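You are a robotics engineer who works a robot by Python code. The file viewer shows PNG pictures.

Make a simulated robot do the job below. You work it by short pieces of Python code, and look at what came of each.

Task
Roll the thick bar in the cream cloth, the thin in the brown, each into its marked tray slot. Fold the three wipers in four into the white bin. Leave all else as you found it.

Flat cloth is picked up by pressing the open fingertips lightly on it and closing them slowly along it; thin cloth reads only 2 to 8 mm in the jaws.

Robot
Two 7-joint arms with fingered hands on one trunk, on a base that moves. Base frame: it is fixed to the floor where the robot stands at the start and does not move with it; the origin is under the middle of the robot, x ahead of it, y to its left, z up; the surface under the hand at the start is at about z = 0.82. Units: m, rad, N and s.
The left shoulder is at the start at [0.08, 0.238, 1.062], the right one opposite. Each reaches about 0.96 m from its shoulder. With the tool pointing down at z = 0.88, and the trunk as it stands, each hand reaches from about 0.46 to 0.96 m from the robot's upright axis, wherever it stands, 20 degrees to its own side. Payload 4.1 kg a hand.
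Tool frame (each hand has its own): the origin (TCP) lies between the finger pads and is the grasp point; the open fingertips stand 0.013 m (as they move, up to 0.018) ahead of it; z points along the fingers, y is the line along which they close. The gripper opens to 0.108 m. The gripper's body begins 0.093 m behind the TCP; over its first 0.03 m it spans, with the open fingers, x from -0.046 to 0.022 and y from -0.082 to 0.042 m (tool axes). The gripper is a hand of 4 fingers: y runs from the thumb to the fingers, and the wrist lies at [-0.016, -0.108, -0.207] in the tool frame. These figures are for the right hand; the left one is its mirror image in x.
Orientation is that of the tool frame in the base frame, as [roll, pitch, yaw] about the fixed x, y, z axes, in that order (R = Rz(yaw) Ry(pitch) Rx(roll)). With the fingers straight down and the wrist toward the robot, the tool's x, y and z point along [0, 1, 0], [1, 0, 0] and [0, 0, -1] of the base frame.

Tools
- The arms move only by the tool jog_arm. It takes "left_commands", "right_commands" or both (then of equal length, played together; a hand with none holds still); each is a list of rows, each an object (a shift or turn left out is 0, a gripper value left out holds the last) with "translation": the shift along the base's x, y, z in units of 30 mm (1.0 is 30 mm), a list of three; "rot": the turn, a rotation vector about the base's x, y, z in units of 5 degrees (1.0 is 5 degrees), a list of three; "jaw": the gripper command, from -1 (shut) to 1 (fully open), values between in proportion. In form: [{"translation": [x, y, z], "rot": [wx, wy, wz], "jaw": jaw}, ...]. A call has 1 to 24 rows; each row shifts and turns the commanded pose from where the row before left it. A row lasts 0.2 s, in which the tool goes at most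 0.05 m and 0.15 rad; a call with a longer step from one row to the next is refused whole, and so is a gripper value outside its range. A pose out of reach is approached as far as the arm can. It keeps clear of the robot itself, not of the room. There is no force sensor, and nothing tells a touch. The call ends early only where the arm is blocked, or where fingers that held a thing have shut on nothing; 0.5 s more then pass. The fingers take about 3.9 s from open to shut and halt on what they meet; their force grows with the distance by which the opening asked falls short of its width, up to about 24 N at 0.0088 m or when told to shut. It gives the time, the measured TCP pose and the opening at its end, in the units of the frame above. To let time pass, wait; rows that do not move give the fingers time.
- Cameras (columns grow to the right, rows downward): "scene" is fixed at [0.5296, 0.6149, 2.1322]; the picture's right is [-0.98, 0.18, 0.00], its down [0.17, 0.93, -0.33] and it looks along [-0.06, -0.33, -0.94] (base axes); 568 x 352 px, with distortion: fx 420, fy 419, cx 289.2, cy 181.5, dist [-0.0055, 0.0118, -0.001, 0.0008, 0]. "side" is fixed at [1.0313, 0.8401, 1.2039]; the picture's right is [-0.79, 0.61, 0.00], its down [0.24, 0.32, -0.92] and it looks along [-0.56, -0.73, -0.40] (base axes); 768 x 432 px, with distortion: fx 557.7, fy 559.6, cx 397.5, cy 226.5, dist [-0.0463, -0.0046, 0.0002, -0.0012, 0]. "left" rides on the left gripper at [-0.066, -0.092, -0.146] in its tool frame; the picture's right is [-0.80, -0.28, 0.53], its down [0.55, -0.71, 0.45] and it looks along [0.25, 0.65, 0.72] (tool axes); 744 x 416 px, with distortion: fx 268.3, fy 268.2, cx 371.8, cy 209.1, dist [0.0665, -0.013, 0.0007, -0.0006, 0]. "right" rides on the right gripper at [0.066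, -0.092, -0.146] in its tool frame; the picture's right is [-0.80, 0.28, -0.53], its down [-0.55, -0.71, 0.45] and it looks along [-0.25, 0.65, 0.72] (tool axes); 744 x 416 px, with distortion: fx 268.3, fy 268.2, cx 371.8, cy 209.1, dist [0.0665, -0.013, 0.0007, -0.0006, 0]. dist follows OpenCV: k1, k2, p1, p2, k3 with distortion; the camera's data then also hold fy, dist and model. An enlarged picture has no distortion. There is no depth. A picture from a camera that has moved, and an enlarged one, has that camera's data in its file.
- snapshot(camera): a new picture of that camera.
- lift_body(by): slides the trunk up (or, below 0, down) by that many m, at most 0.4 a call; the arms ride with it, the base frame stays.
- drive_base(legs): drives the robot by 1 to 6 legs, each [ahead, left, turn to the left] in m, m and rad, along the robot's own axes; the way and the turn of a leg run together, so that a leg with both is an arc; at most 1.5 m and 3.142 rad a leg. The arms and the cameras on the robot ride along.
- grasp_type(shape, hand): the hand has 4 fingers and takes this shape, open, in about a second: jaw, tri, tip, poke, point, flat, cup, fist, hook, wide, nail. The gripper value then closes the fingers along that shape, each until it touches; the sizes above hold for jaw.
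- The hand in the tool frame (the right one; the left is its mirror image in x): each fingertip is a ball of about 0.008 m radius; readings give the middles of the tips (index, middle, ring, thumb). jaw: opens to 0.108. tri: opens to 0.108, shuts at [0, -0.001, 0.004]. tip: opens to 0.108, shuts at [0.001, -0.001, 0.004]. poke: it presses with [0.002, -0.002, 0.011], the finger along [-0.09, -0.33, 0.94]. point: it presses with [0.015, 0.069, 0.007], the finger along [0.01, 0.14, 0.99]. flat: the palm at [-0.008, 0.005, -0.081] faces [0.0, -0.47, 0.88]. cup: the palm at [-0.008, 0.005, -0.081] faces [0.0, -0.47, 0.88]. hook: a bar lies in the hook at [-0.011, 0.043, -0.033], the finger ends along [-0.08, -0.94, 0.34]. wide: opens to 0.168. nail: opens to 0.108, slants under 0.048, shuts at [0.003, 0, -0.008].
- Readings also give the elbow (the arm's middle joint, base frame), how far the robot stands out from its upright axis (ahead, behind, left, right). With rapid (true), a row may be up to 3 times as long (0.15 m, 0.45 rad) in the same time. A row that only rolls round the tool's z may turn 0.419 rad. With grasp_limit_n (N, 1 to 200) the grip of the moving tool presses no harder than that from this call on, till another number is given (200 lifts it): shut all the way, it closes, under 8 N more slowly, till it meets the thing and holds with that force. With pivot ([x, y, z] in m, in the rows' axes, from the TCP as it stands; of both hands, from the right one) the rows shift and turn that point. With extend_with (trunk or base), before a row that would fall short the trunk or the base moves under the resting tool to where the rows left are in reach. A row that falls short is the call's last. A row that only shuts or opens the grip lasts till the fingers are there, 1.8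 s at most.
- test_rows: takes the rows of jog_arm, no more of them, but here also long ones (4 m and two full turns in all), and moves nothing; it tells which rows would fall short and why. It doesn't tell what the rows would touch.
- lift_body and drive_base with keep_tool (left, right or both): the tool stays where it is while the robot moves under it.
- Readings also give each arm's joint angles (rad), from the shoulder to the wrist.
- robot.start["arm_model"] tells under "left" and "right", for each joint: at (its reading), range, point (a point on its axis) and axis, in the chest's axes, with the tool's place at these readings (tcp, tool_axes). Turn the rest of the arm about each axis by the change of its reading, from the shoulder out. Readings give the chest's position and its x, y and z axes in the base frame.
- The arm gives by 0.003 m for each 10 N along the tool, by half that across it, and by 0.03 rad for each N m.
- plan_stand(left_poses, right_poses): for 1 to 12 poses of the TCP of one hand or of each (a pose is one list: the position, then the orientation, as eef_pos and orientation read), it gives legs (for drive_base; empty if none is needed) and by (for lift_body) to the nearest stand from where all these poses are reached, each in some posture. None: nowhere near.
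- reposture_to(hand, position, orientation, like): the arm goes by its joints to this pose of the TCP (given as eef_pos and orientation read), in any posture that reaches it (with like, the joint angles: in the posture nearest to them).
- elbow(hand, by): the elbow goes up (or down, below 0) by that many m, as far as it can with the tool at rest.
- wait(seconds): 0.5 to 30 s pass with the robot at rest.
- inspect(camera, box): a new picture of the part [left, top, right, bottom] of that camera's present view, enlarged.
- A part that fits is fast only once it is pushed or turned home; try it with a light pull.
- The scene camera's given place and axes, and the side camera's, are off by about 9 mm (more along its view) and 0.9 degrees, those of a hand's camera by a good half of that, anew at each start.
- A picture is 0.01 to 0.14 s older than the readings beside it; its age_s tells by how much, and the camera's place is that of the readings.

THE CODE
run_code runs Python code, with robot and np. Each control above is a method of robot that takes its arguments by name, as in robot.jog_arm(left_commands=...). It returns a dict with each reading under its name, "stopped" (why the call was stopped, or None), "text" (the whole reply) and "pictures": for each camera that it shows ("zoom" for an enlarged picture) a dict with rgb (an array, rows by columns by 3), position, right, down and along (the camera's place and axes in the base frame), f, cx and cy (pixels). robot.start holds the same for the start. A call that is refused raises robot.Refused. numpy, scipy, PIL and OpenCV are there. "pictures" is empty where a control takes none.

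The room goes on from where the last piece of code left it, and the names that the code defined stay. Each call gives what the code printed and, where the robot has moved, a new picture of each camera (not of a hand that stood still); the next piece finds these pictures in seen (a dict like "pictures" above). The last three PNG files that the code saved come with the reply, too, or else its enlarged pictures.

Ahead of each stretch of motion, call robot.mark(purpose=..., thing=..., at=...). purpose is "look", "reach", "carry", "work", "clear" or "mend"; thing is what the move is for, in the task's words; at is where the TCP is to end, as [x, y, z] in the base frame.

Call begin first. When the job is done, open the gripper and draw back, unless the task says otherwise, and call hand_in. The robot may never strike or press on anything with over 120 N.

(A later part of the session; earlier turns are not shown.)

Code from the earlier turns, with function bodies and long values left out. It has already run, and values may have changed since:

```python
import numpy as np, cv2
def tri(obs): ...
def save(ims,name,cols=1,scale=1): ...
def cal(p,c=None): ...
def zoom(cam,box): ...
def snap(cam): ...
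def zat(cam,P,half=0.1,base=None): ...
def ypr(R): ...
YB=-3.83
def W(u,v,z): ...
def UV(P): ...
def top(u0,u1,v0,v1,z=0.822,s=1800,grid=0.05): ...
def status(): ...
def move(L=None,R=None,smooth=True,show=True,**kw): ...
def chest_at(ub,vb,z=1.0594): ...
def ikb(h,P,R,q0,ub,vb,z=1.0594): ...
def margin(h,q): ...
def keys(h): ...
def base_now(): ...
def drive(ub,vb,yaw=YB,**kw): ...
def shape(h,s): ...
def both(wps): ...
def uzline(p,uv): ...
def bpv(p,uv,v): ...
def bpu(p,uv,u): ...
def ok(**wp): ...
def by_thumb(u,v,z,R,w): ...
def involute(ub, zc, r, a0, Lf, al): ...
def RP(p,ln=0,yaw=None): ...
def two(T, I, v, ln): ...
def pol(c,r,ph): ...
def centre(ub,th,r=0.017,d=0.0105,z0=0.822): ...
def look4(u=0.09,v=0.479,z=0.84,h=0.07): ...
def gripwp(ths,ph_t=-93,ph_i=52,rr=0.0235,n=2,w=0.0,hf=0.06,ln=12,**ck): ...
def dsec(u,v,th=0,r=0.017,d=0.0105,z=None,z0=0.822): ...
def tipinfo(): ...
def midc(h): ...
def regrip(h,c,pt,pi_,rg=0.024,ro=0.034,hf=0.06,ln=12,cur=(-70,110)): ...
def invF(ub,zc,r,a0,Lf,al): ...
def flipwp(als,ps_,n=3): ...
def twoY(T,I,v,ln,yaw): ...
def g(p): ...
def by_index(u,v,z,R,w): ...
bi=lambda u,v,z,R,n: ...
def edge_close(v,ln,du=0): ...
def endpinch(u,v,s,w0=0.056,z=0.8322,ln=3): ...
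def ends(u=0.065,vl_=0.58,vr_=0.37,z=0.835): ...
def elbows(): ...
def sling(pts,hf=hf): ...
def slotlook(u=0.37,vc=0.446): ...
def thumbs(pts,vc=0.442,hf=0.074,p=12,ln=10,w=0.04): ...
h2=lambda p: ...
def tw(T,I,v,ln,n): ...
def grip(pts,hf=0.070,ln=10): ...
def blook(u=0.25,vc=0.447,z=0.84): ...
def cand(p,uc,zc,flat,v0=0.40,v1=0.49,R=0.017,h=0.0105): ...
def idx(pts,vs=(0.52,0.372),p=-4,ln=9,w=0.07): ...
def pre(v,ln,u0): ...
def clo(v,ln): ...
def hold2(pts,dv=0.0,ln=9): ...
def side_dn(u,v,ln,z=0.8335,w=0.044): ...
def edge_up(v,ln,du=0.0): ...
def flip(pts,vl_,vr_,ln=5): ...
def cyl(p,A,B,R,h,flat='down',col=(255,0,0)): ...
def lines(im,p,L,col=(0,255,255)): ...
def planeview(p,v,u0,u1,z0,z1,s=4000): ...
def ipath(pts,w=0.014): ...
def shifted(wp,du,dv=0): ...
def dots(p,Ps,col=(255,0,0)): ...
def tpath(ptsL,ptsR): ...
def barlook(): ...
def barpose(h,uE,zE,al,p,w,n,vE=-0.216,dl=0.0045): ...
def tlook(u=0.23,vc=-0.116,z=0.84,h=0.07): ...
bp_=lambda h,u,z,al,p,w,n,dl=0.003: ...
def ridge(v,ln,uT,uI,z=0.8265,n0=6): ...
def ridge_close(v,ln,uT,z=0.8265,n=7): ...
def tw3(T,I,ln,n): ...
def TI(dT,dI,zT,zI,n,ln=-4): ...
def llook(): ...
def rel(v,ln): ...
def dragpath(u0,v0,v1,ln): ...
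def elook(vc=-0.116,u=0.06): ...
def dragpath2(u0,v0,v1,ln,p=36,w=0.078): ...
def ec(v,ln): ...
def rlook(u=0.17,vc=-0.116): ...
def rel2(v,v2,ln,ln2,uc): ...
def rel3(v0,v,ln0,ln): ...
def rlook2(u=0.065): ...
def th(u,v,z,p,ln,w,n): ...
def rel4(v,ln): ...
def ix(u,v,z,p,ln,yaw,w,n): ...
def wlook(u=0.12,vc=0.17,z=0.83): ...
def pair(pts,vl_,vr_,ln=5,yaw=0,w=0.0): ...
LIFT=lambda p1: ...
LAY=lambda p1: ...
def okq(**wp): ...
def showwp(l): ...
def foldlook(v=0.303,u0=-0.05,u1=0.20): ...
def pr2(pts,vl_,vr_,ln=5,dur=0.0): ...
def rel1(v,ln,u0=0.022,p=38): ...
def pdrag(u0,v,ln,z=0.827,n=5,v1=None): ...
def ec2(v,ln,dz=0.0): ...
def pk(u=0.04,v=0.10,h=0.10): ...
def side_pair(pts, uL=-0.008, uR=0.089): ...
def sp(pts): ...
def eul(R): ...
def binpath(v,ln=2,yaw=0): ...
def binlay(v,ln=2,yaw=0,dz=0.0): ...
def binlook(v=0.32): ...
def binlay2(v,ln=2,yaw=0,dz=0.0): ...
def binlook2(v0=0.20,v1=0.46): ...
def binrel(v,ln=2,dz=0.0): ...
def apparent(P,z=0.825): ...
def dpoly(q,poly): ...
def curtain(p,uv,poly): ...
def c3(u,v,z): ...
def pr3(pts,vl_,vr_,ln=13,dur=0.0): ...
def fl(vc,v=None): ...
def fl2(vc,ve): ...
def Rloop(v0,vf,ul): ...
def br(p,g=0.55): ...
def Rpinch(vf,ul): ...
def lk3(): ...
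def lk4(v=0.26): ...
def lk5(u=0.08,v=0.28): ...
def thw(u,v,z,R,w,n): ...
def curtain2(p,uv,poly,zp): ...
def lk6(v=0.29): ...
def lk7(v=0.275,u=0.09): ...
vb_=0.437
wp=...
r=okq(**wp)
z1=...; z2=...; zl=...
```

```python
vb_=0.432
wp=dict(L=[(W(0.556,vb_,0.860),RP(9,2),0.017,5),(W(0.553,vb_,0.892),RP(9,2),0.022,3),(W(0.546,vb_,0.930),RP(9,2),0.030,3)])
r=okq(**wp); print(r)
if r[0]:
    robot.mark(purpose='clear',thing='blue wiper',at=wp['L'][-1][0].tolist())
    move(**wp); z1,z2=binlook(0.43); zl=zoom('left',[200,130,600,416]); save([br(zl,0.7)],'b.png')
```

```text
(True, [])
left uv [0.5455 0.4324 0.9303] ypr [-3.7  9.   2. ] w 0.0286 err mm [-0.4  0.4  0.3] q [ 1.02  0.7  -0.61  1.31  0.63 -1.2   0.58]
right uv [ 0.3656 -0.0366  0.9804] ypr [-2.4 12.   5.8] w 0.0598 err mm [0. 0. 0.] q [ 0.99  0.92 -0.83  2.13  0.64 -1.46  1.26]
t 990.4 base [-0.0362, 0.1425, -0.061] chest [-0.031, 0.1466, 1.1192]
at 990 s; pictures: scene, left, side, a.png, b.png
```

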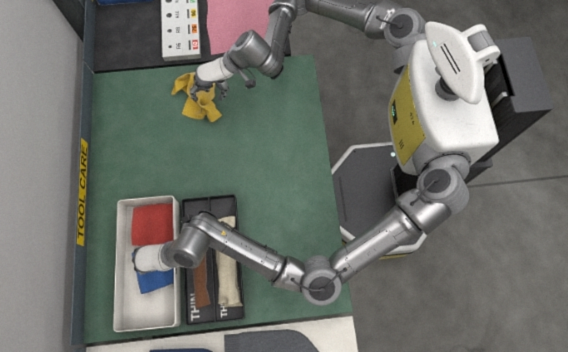

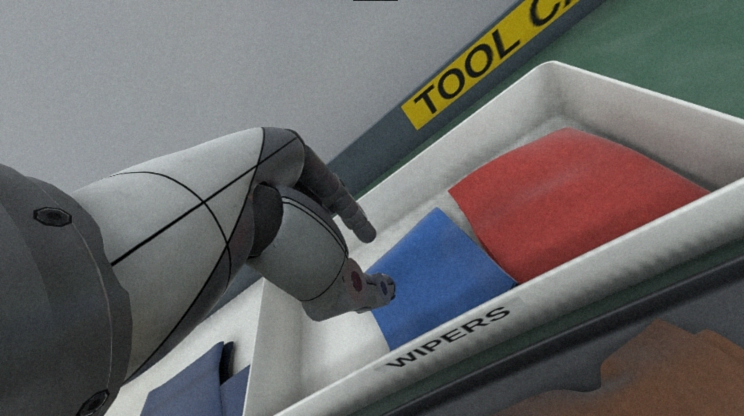

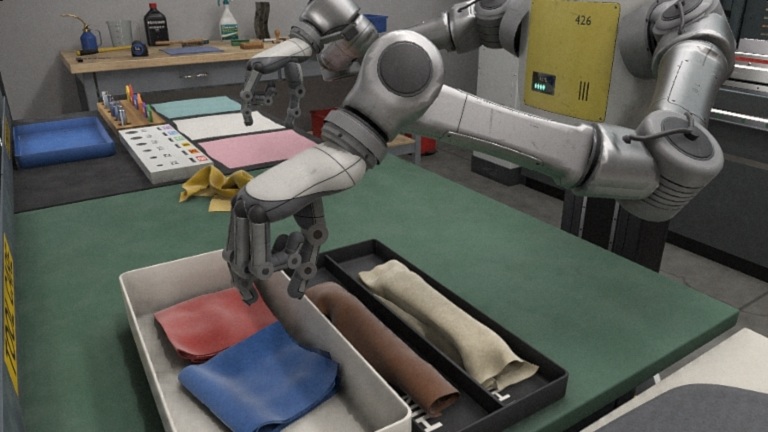

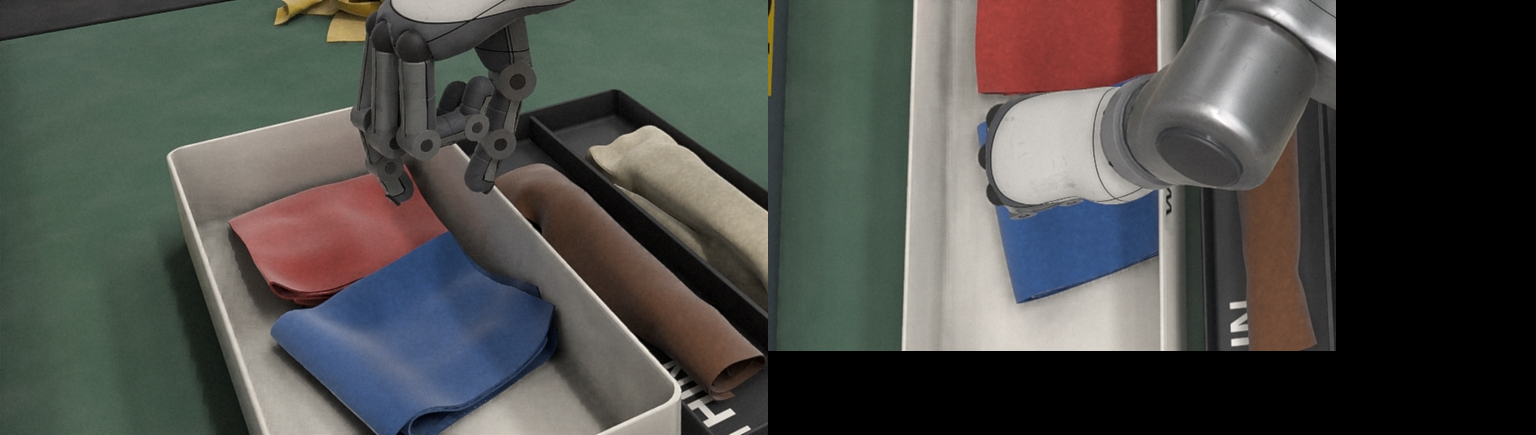

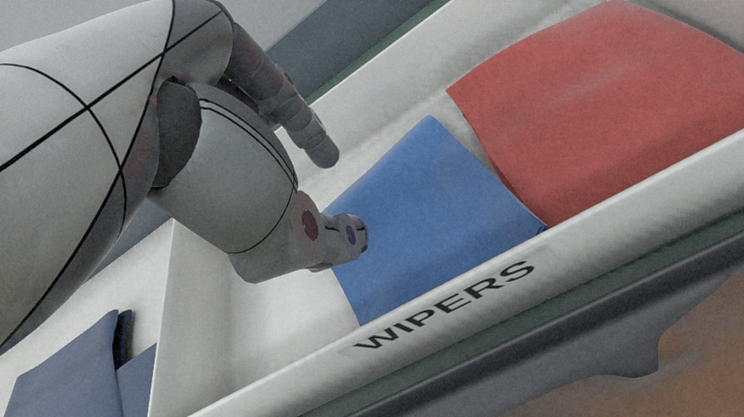

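```python
wp=dict(L=[(W(0.560,0.478,0.885),RP(6,2),0.006,4),ix(0.570,0.482,0.8378,4,2,0,0.004,4),ix(0.594,0.468,0.8378,4,2,0,0.004,4),(W(0.586,0.468,0.875),RP(5,2),0.006,2),(W(0.575,0.455,0.935),RP(6,2),0.012,3)])
r=okq(**wp); print(r)
if r[0]:
    robot.mark(purpose='work',thing='blue wiper',at=wp['L'][2][0].tolist())
    move(**wp); z1,z2=binlook(0.43); zl=zoom('left',[200,130,600,416]); save([br(zl,0.7)],'b.png')
```

```text
(True, [])
left uv [0.5756 0.4556 0.9357] ypr [-3.8  6.2  2.2] w 0.0141 err mm [0.6 0.5 0.7] q [ 1.13  0.66 -0.62  1.06  0.73 -1.16  0.44]
right uv [ 0.3655 -0.0366  0.9805] ypr [-2.4 12.   5.8] w 0.0598 err mm [0. 0. 0.] q [ 0.99  0.92 -0.83  2.13  0.64 -1.46  1.26]
t 994.2 base [-0.0362, 0.1425, -0.061] chest [-0.031, 0.1467, 1.1183]
at 994 s; pictures: scene, left, side, a.png, b.png
```

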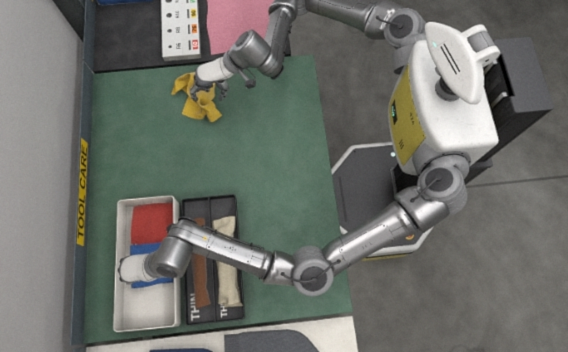

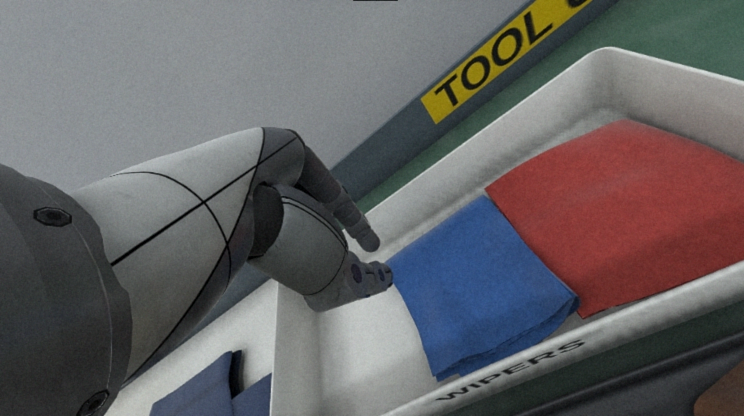

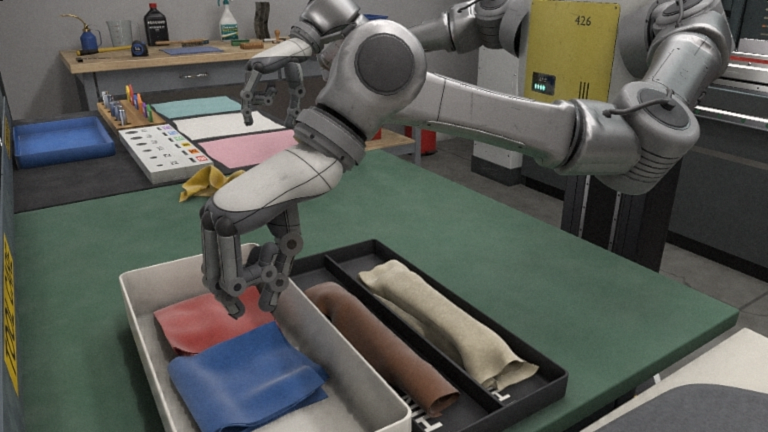

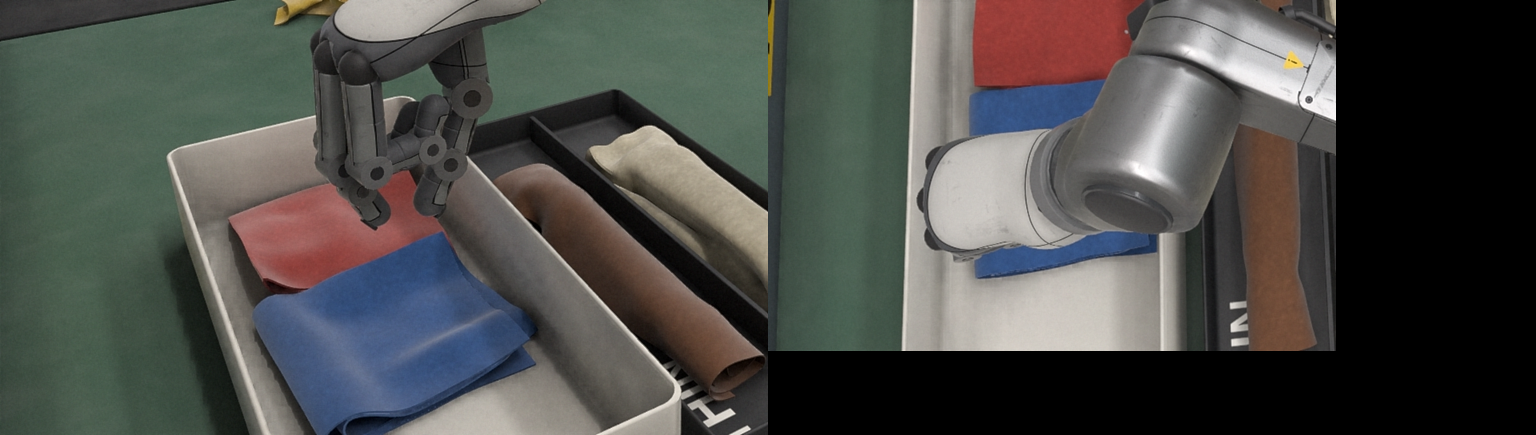

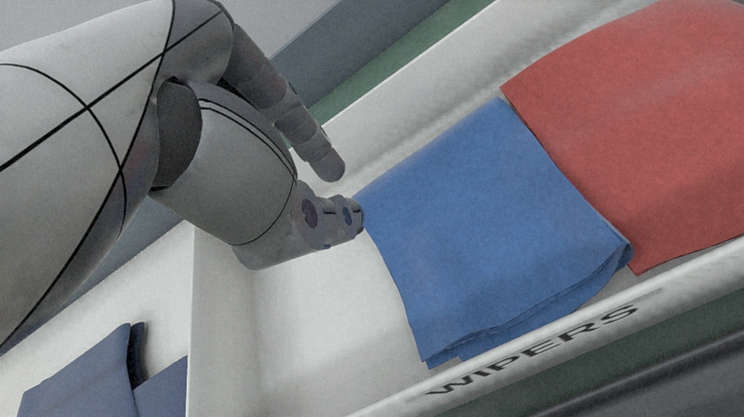

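```python
wp=dict(L=[(W(0.52,0.41,0.985),RP(8,0),0.02,3),(W(0.33,0.17,0.985),RP(10,-4,YB-10),0.04,9)])
r=okq(**wp); print(r)
if r[0]:
    robot.mark(purpose='clear',thing='blue wiper',at=wp['L'][-1][0].tolist())
    move(**wp); elbows()
    ys=zat('side',W(0.43,-0.135,0.84),0.085); yr=zoom('right',[280,250,500,416]); yl=snap('left'); yt=top(0.30,0.56,-0.28,0.02,0.83,2600,0.05)
    save([br(ys,0.8),br(yr,0.8),br({'rgb':yt},0.9),yl],'a.png',2)
    binlook2(0.20,0.63)
    import shutil; shutil.copy('a.png','b.png')
    save([br(ys,0.8),br(yr,0.8),br({'rgb':yt},0.9),yl],'a.png',2)
```

```text
(True, [])
left uv [0.3298 0.1692 0.9852] ypr [-14.4   9.8  -3.7] w 0.0411 err mm [-0.2 -0.8  0.2] q [ 0.98  0.52 -0.71  2.11  0.53 -1.74  1.06]
right uv [ 0.3659 -0.0368  0.9802] ypr [-2.4 12.   5.8] w 0.0598 err mm [0. 0. 0.] q [ 0.99  0.92 -0.83  2.13  0.64 -1.46  1.26]
t 997.1 base [-0.0362, 0.1425, -0.061] chest [-0.0314, 0.1463, 1.1187]
left elbow [0.1001 0.4808 0.967 ]
right elbow [ 0.0566 -0.352   1.037 ]
at 997 s; pictures: scene, left, side, a.png
```

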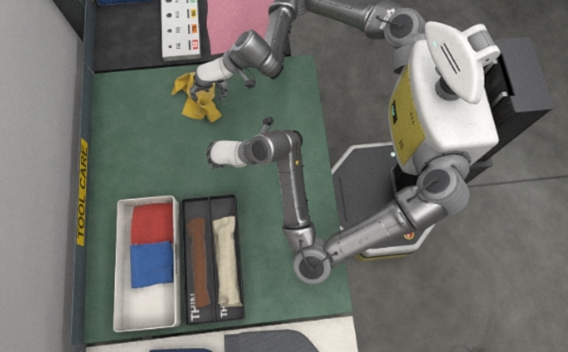

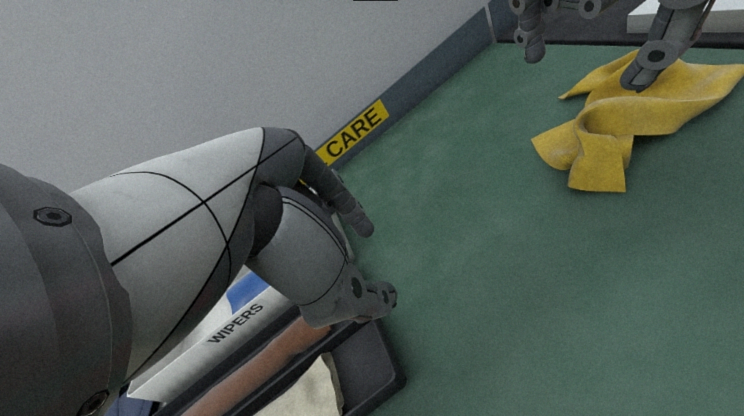

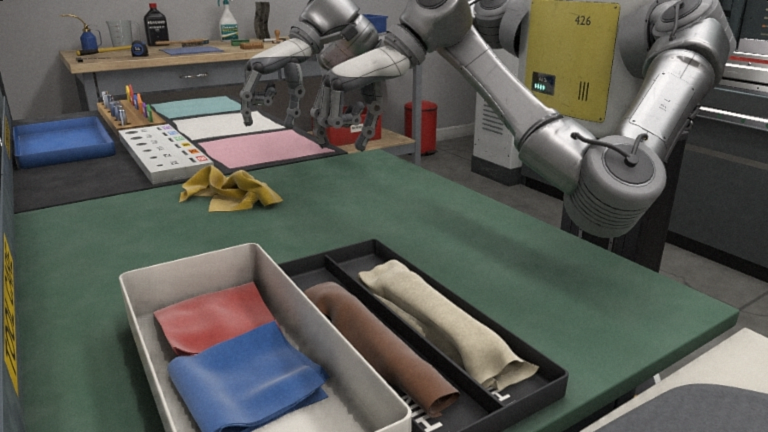

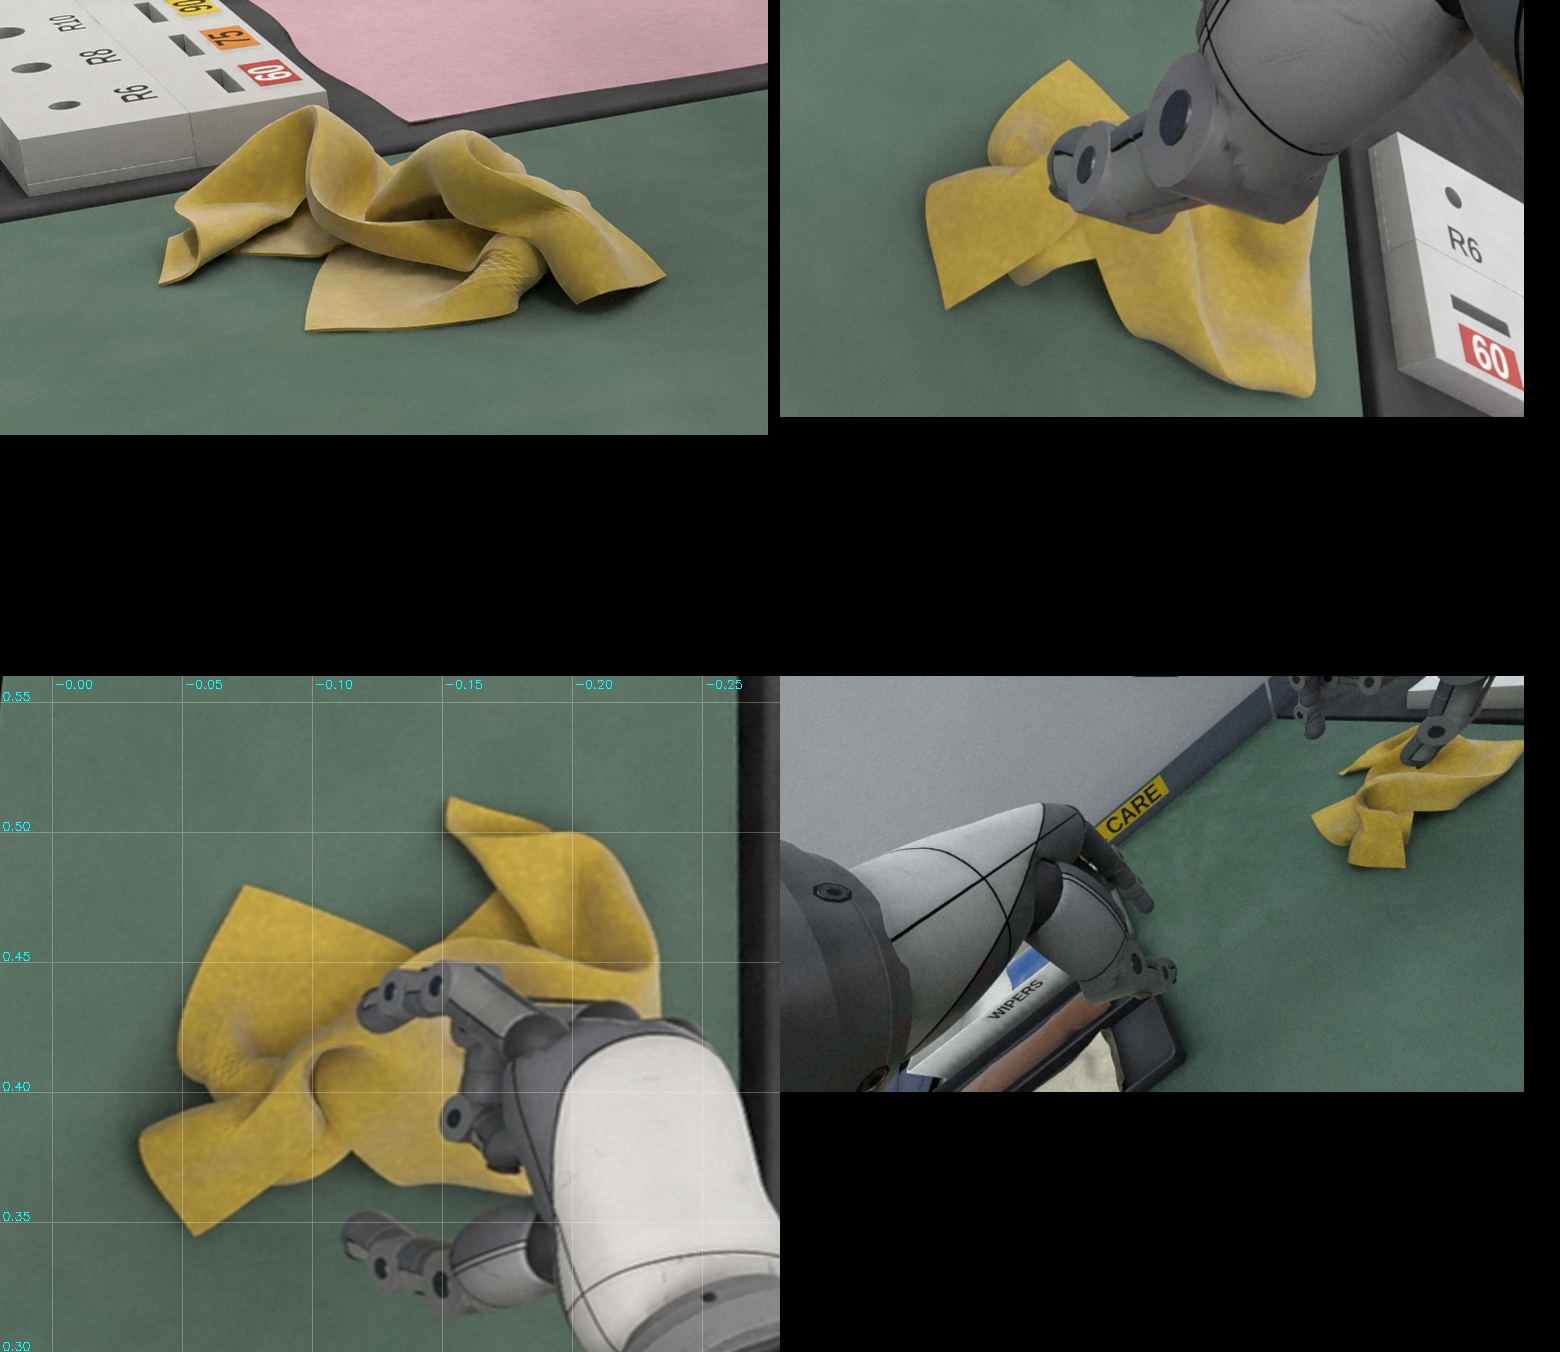

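```python
ya=zat('side',W(0.47,-0.16,0.84),0.045); yb=zat('side',W(0.395,-0.08,0.84),0.045)
ylz=zoom('left',[500,40,744,210])
save([br(ya,0.75),br(yb,0.75),br(ylz,0.7),br(zoom('left',[520,90,670,205]),0.7)],'a.png',2)
save([br(ys,0.75)],'b.png',1,2)
```

```text
at 997 s; pictures: a.png, b.png
```

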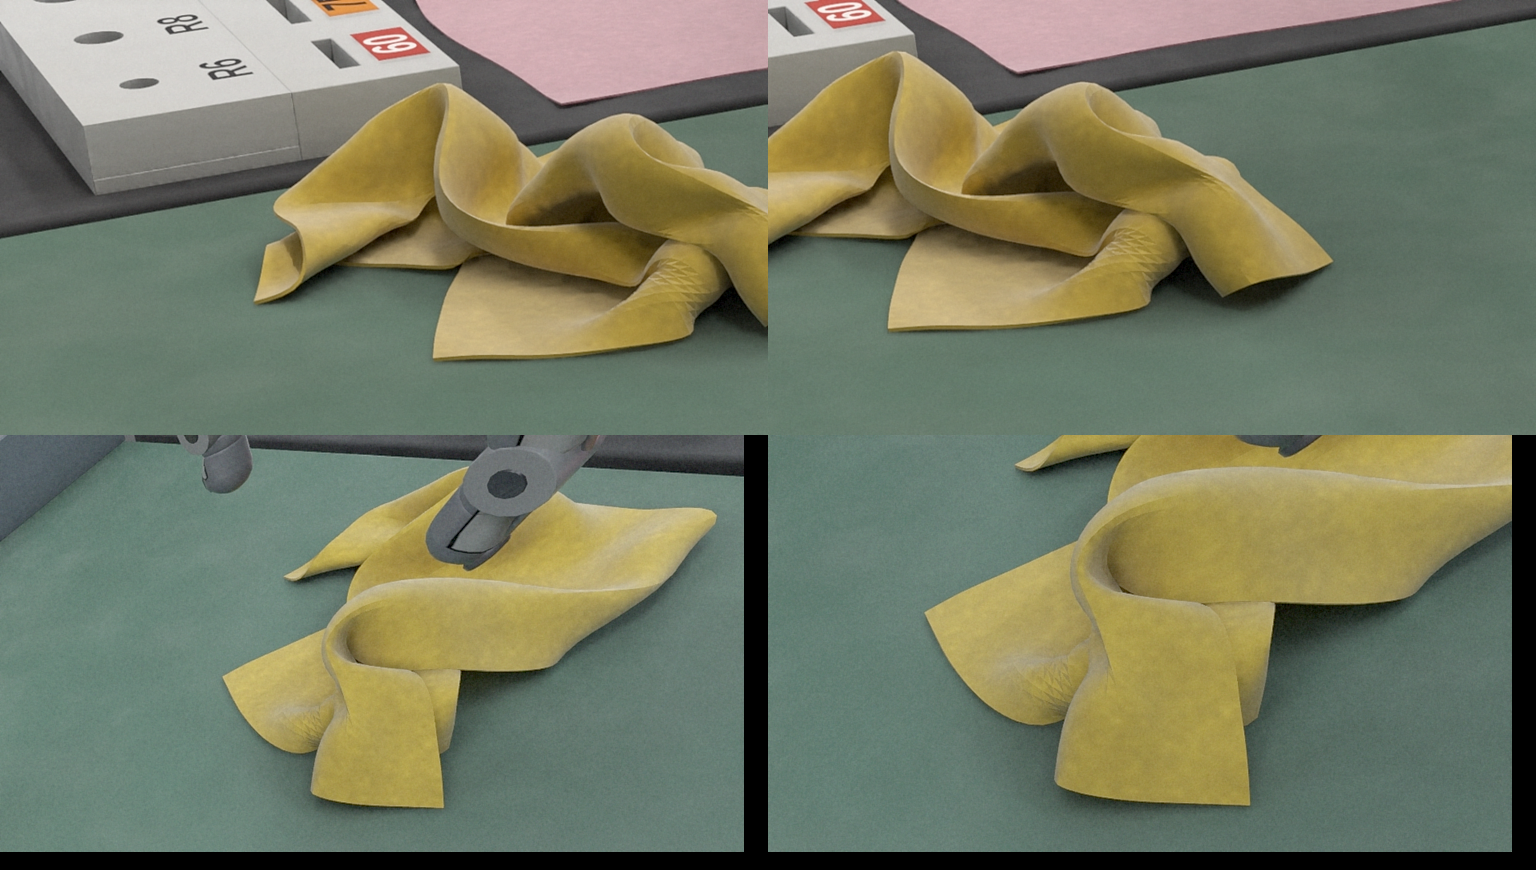

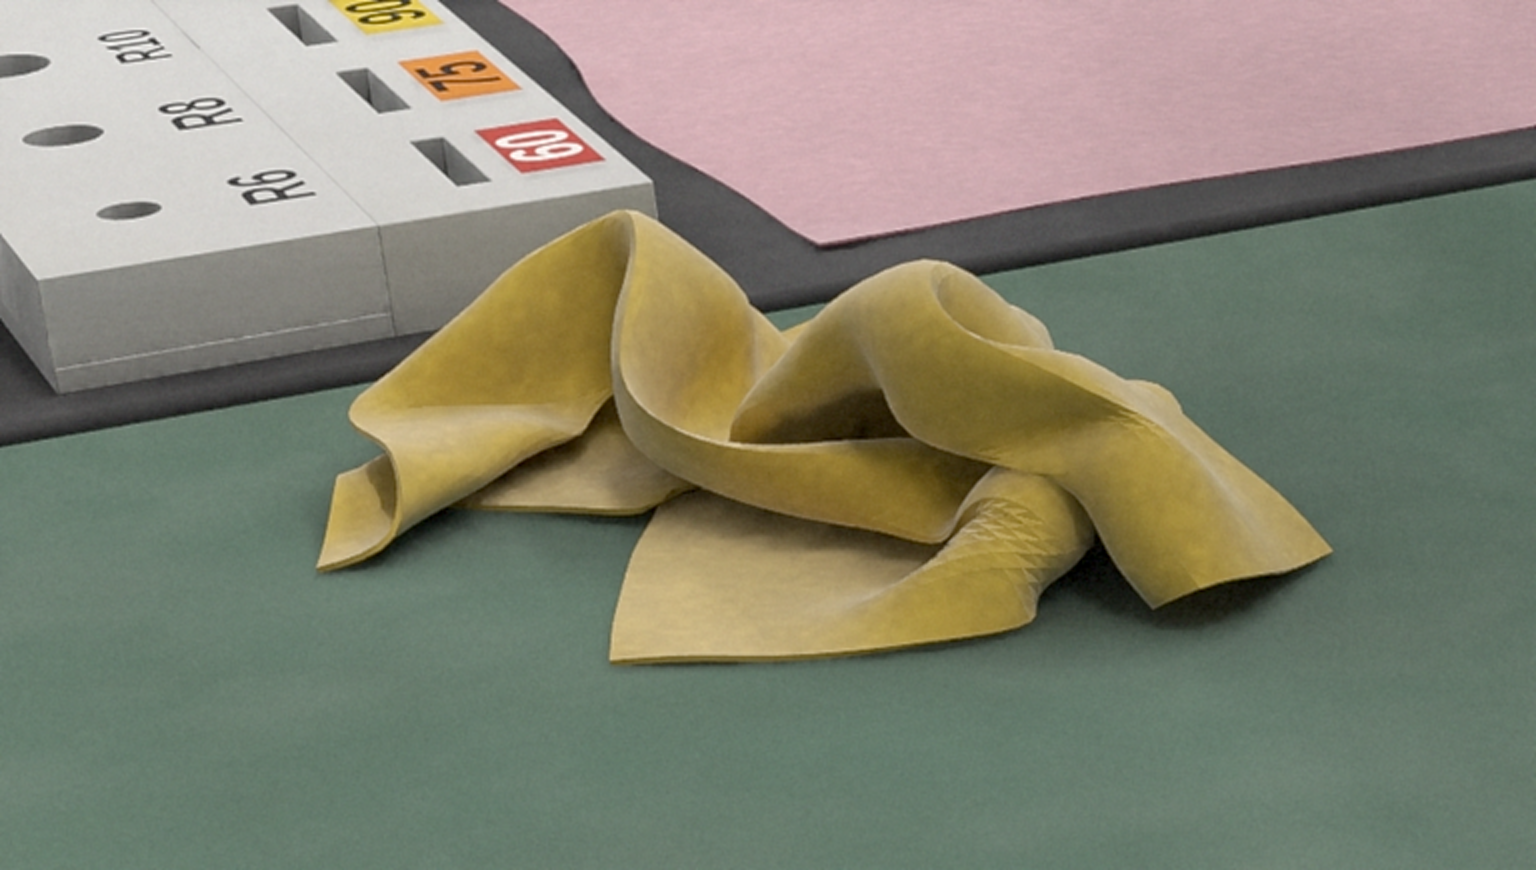

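```python
def T(*obs):
    X,e=tri([(cal(p),uv) for p,uv in obs]); return UV(X).round(4),np.round(e,4)
print('B',T((ys,(666,276)),(ylz,(443,372)),(yr,(166,309))))
print('B2',T((ys,(576,303)),(ylz,(313,358)),(yr,(147,200))))
print('A',T((ys,(305,330)),(ylz,(223,241)),(yr,(289,60))))
print('C',T((ys,(159,285)),(ylz,(285,142))))
print('D',T((ylz,(716,80)),(yr,(531,396))))
print('wall foot',T((ylz,(553,230)),(yr,(352,333))))
print('under',T((ylz,(447,315)),(yr,(245,285))))
yr2=zoom('right',[370,330,480,416]); yl2=zoom('left',[670,45,744,125]); ysc=zat('scene',W(0.39,-0.2,0.83),0.06)
save([br(yr2,0.8),br(yl2,0.7),br(ysc,0.8)],'a.png',2)
```

```text
B (array([ 0.3458, -0.0581,  0.8227]), array([0.0008, 0.0015, 0.001 ]))
B2 (array([ 0.3854, -0.0372,  0.8242]), array([0.0047, 0.0023, 0.0064]))
A (array([ 0.481 , -0.0774,  0.8225]), array([0.0001, 0.0014, 0.0014]))
C (array([ 0.5155, -0.1545,  0.8228]), array([0.0001, 0.0001]))
D (array([ 0.3707, -0.2247,  0.8341]), array([0.0019, 0.0019]))
wall foot (array([ 0.3646, -0.136 ,  0.8282]), array([0.0011, 0.0011]))
under (array([ 0.3695, -0.0894,  0.8153]), array([0.0011, 0.0011]))
at 997 s; pictures: a.png
```

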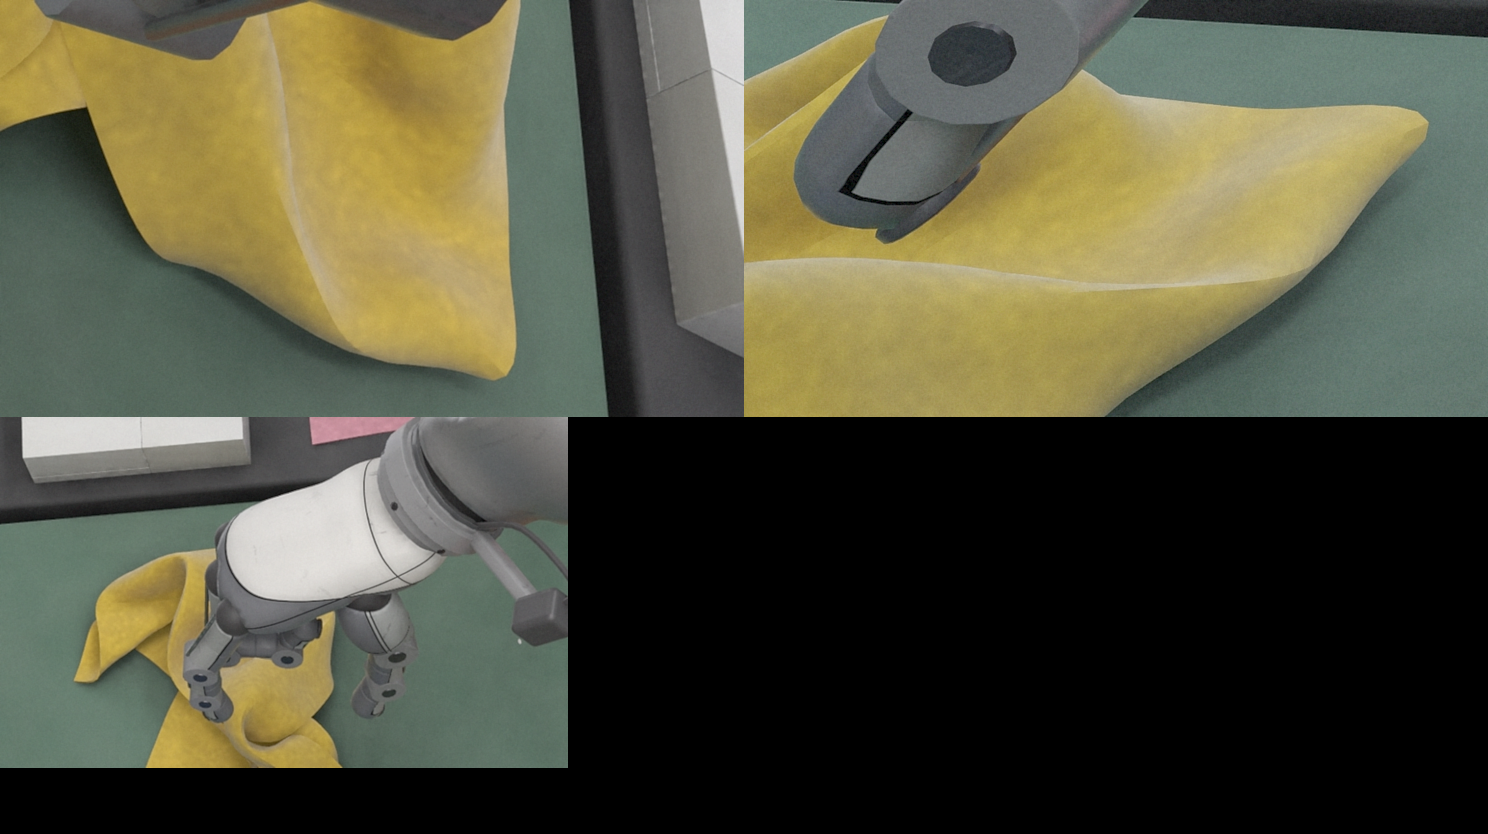

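```python
wp=dict(R=[ix(0.361,-0.063,0.880,-4,2,0,0.036,6),ix(0.360,-0.064,0.8275,-10,2,0,0.030,5),ix(0.250,-0.055,0.8272,-8,2,0,0.030,8)])
r=okq(**wp); print(r)
def yl_(u=0.38,v=-0.10,h=0.13):
    zs=zat('side',W(u,v,0.835),h); a=top(u-0.2,u+0.17,max(v-0.19,-0.29),v+0.19,0.825,1900,0.05)
    save([br({'rgb':a},0.9),br(zs,0.8)],'a.png',2); return zs
if r[0]:
    robot.mark(purpose='work',thing='yellow wiper',at=wp['R'][-1][0].tolist())
    move(**wp); tipinfo(); zs=yl_()
```

```text
(True, [])
left uv [0.3296 0.1694 0.9856] ypr [-14.4   9.8  -3.7] w 0.0411 err mm [-0.4 -0.6  0.6] q [ 0.98  0.52 -0.71  2.11  0.53 -1.74  1.06]
right uv [ 0.228  -0.0558  0.8365] ypr [-4.2 -7.5  2.1] w 0.0299 err mm [ 0.8 -0.7  2.5] q [ 0.77  0.97 -0.93  2.35  0.71 -1.59  1.37]
t 1001.4 base [-0.0362, 0.1425, -0.061] chest [-0.0323, 0.146, 1.1186]
left idx [0.3562 0.1647 0.9859] th [0.3033 0.1752 0.9775] dist 54.6 mid [0.3298 0.17   0.9817]
right idx [ 0.2499 -0.057   0.8289] th [ 0.204  -0.0574  0.8367] dist 46.6 mid [ 0.227  -0.0572  0.8328]
at 1002 s; pictures: scene, right, side, a.png
```

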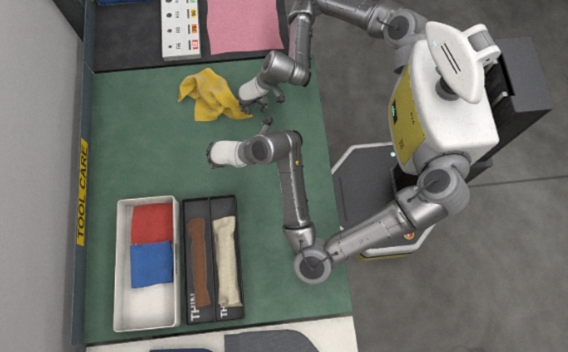

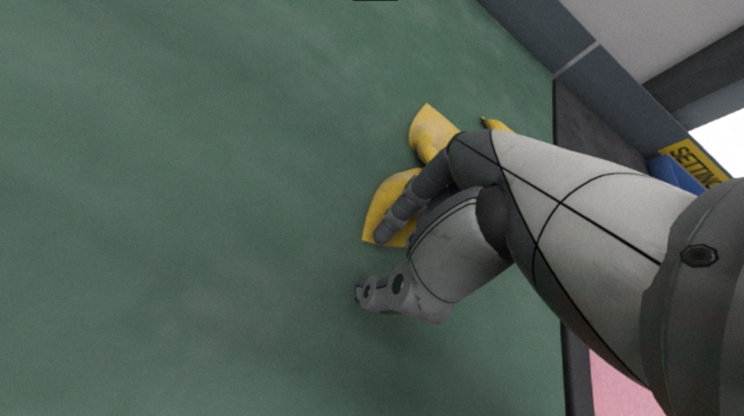

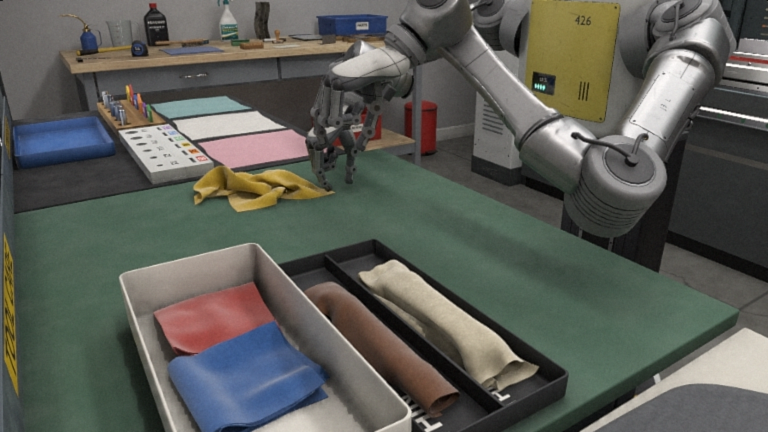

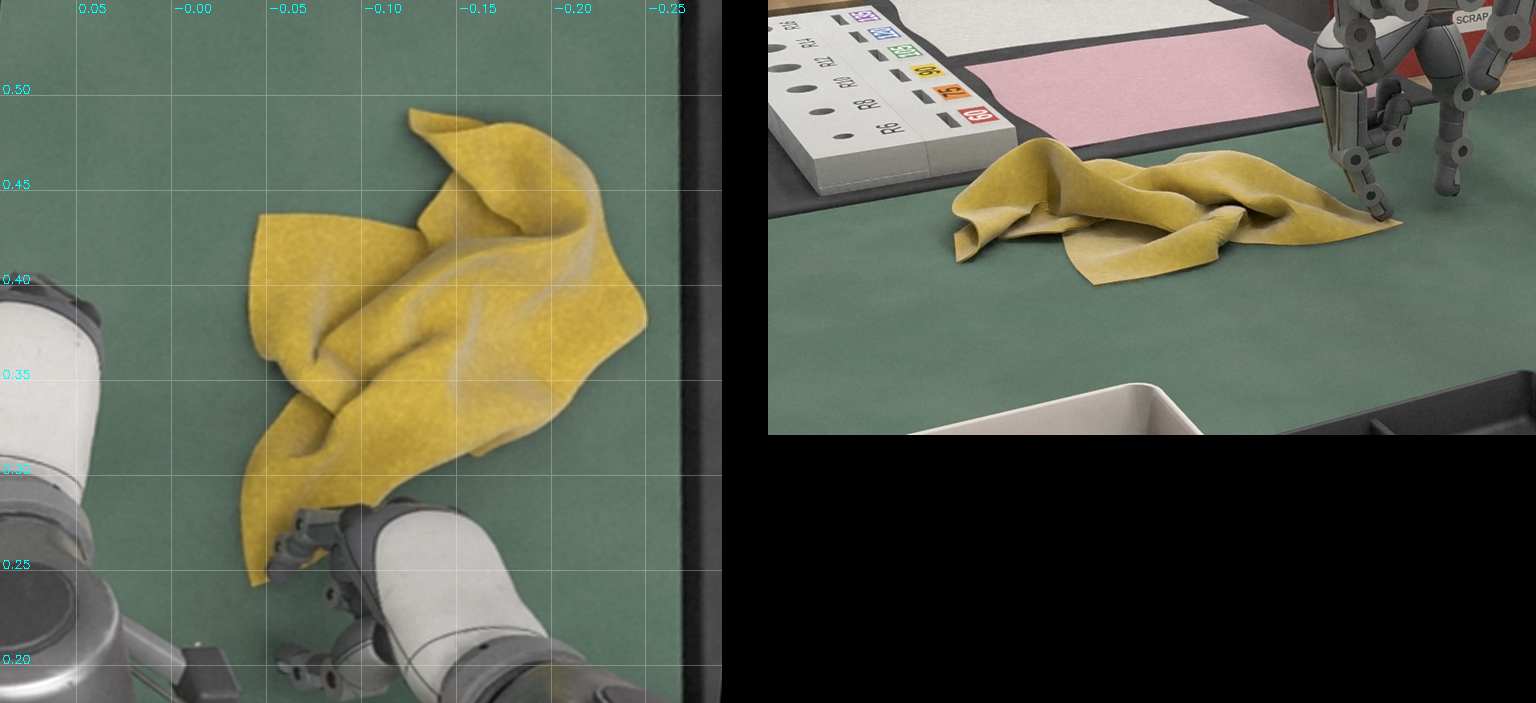

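```python
zA=0.8275
wp=dict(L=[ix(0.400,0.02,0.93,-8,-2,-15,0.032,5),ix(0.417,-0.066,0.868,-16,-2,-15,0.028,4),ix(0.417,-0.067,zA,-16,-2,-15,0.028,4),
           ix(0.428,0.005,zA,-14,-2,-12,0.028,4),ix(0.400,0.080,zA,-12,-2,-8,0.028,4),ix(0.335,0.133,zA,-10,-3,-4,0.028,4),ix(0.258,0.150,zA,-8,-3,0,0.028,5)])
r=okq(**wp); print(r)
if r[0]:
    robot.mark(purpose='work',thing='yellow wiper',at=wp['L'][-1][0].tolist())
    move(**wp); tipinfo(); elbows(); zs=yl_(0.36,0.03,0.15)
```

```text
(True, [])
left uv [0.2371 0.1494 0.8367] ypr [-3.7 -7.7 -3.2] w 0.0282 err mm [ 0.8 -0.9  2.5] q [ 0.98  0.59 -1.1   2.18  0.66 -1.74  1.56]
right uv [ 0.2269 -0.0554  0.8361] ypr [-4.1 -7.8  2.1] w 0.0317 err mm [-0.3 -0.2  2.1] q [ 0.77  0.97 -0.94  2.35  0.72 -1.59  1.37]
t 1008.9 base [-0.0362, 0.1425, -0.061] chest [-0.033, 0.1461, 1.1191]
left idx [0.2579 0.1493 0.8296] th [0.2137 0.1504 0.8369] dist 44.8 mid [0.2358 0.1498 0.8332]
right idx [ 0.249  -0.0553  0.8299] th [ 0.2028 -0.057   0.8364] dist 46.7 mid [ 0.2259 -0.0562  0.8332]
left elbow [0.0917 0.5012 0.966 ]
right elbow [ 0.0046 -0.3825  0.987 ]
at 1009 s; pictures: scene, left, side, a.png
```

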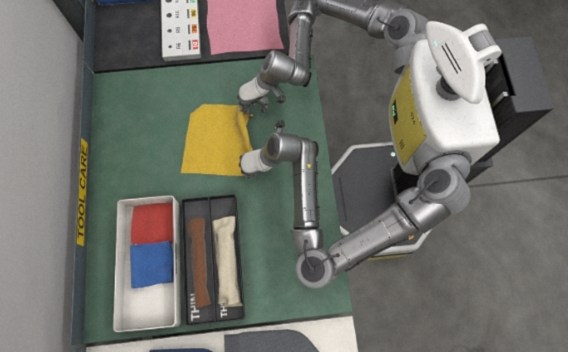

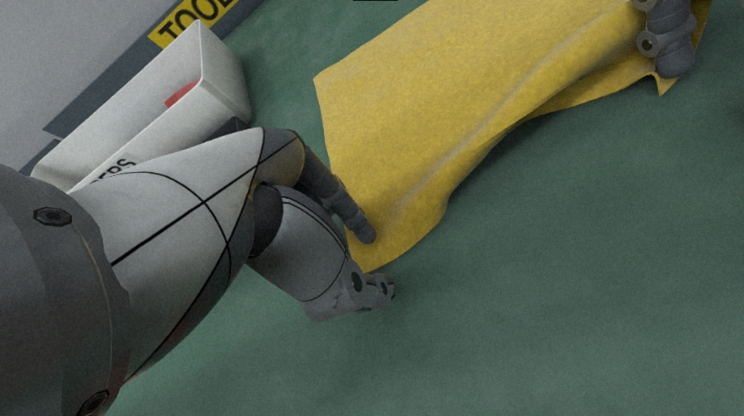

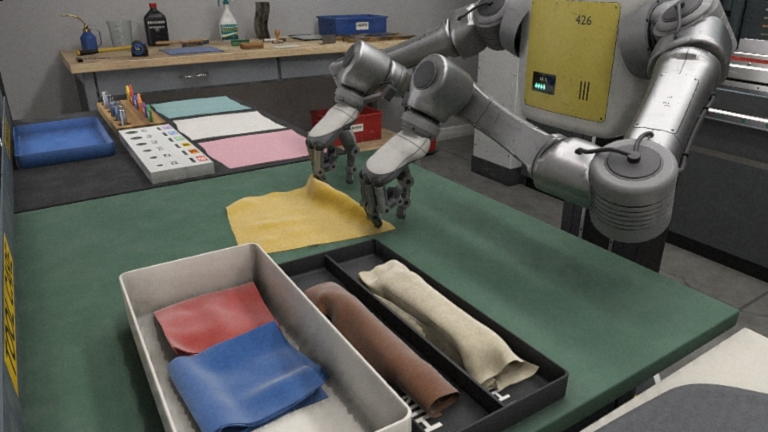

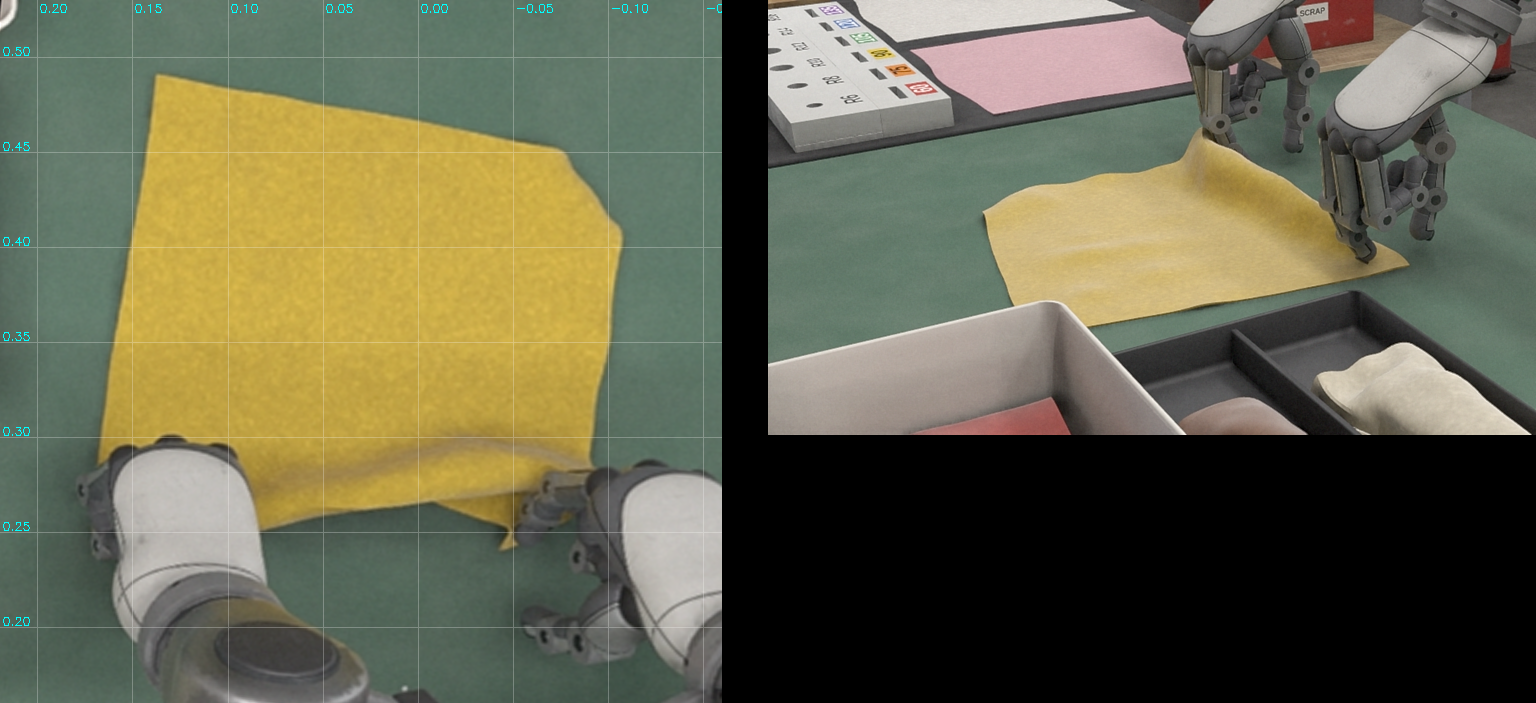

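```python
wp=dict(R=[ix(0.246,-0.058,0.858,-6,3,0,0.030,3)])
r=okq(**wp); print(r)
if r[0]:
    move(**wp)
    zr=zoom('right',[260,130,480,300]); zl=zoom('left',[560,0,744,150]); zs=zat('side',W(0.27,-0.06,0.835),0.05); a=top(0.19,0.33,-0.14,0.22,0.825,2100,0.05)
    save([br(zr,0.8),br(zl,0.7),br(zs,0.8),br({'rgb':a},0.9)],'a.png',2)
```

```text
(True, [])
left uv [0.2368 0.1493 0.8364] ypr [-3.7 -8.  -3.1] w 0.0295 err mm [ 0.5 -0.9  2.2] q [ 0.98  0.59 -1.1   2.18  0.67 -1.75  1.56]
right uv [ 0.2224 -0.0581  0.8645] ypr [-4.  -6.2  3. ] w 0.0297 err mm [-0.6  0.2  0.5] q [ 0.79  1.   -0.89  2.4   0.75 -1.61  1.39]
t 1010.0 base [-0.0362, 0.1425, -0.061] chest [-0.0322, 0.1459, 1.1191]
at 1010 s; pictures: scene, right, side, a.png
```

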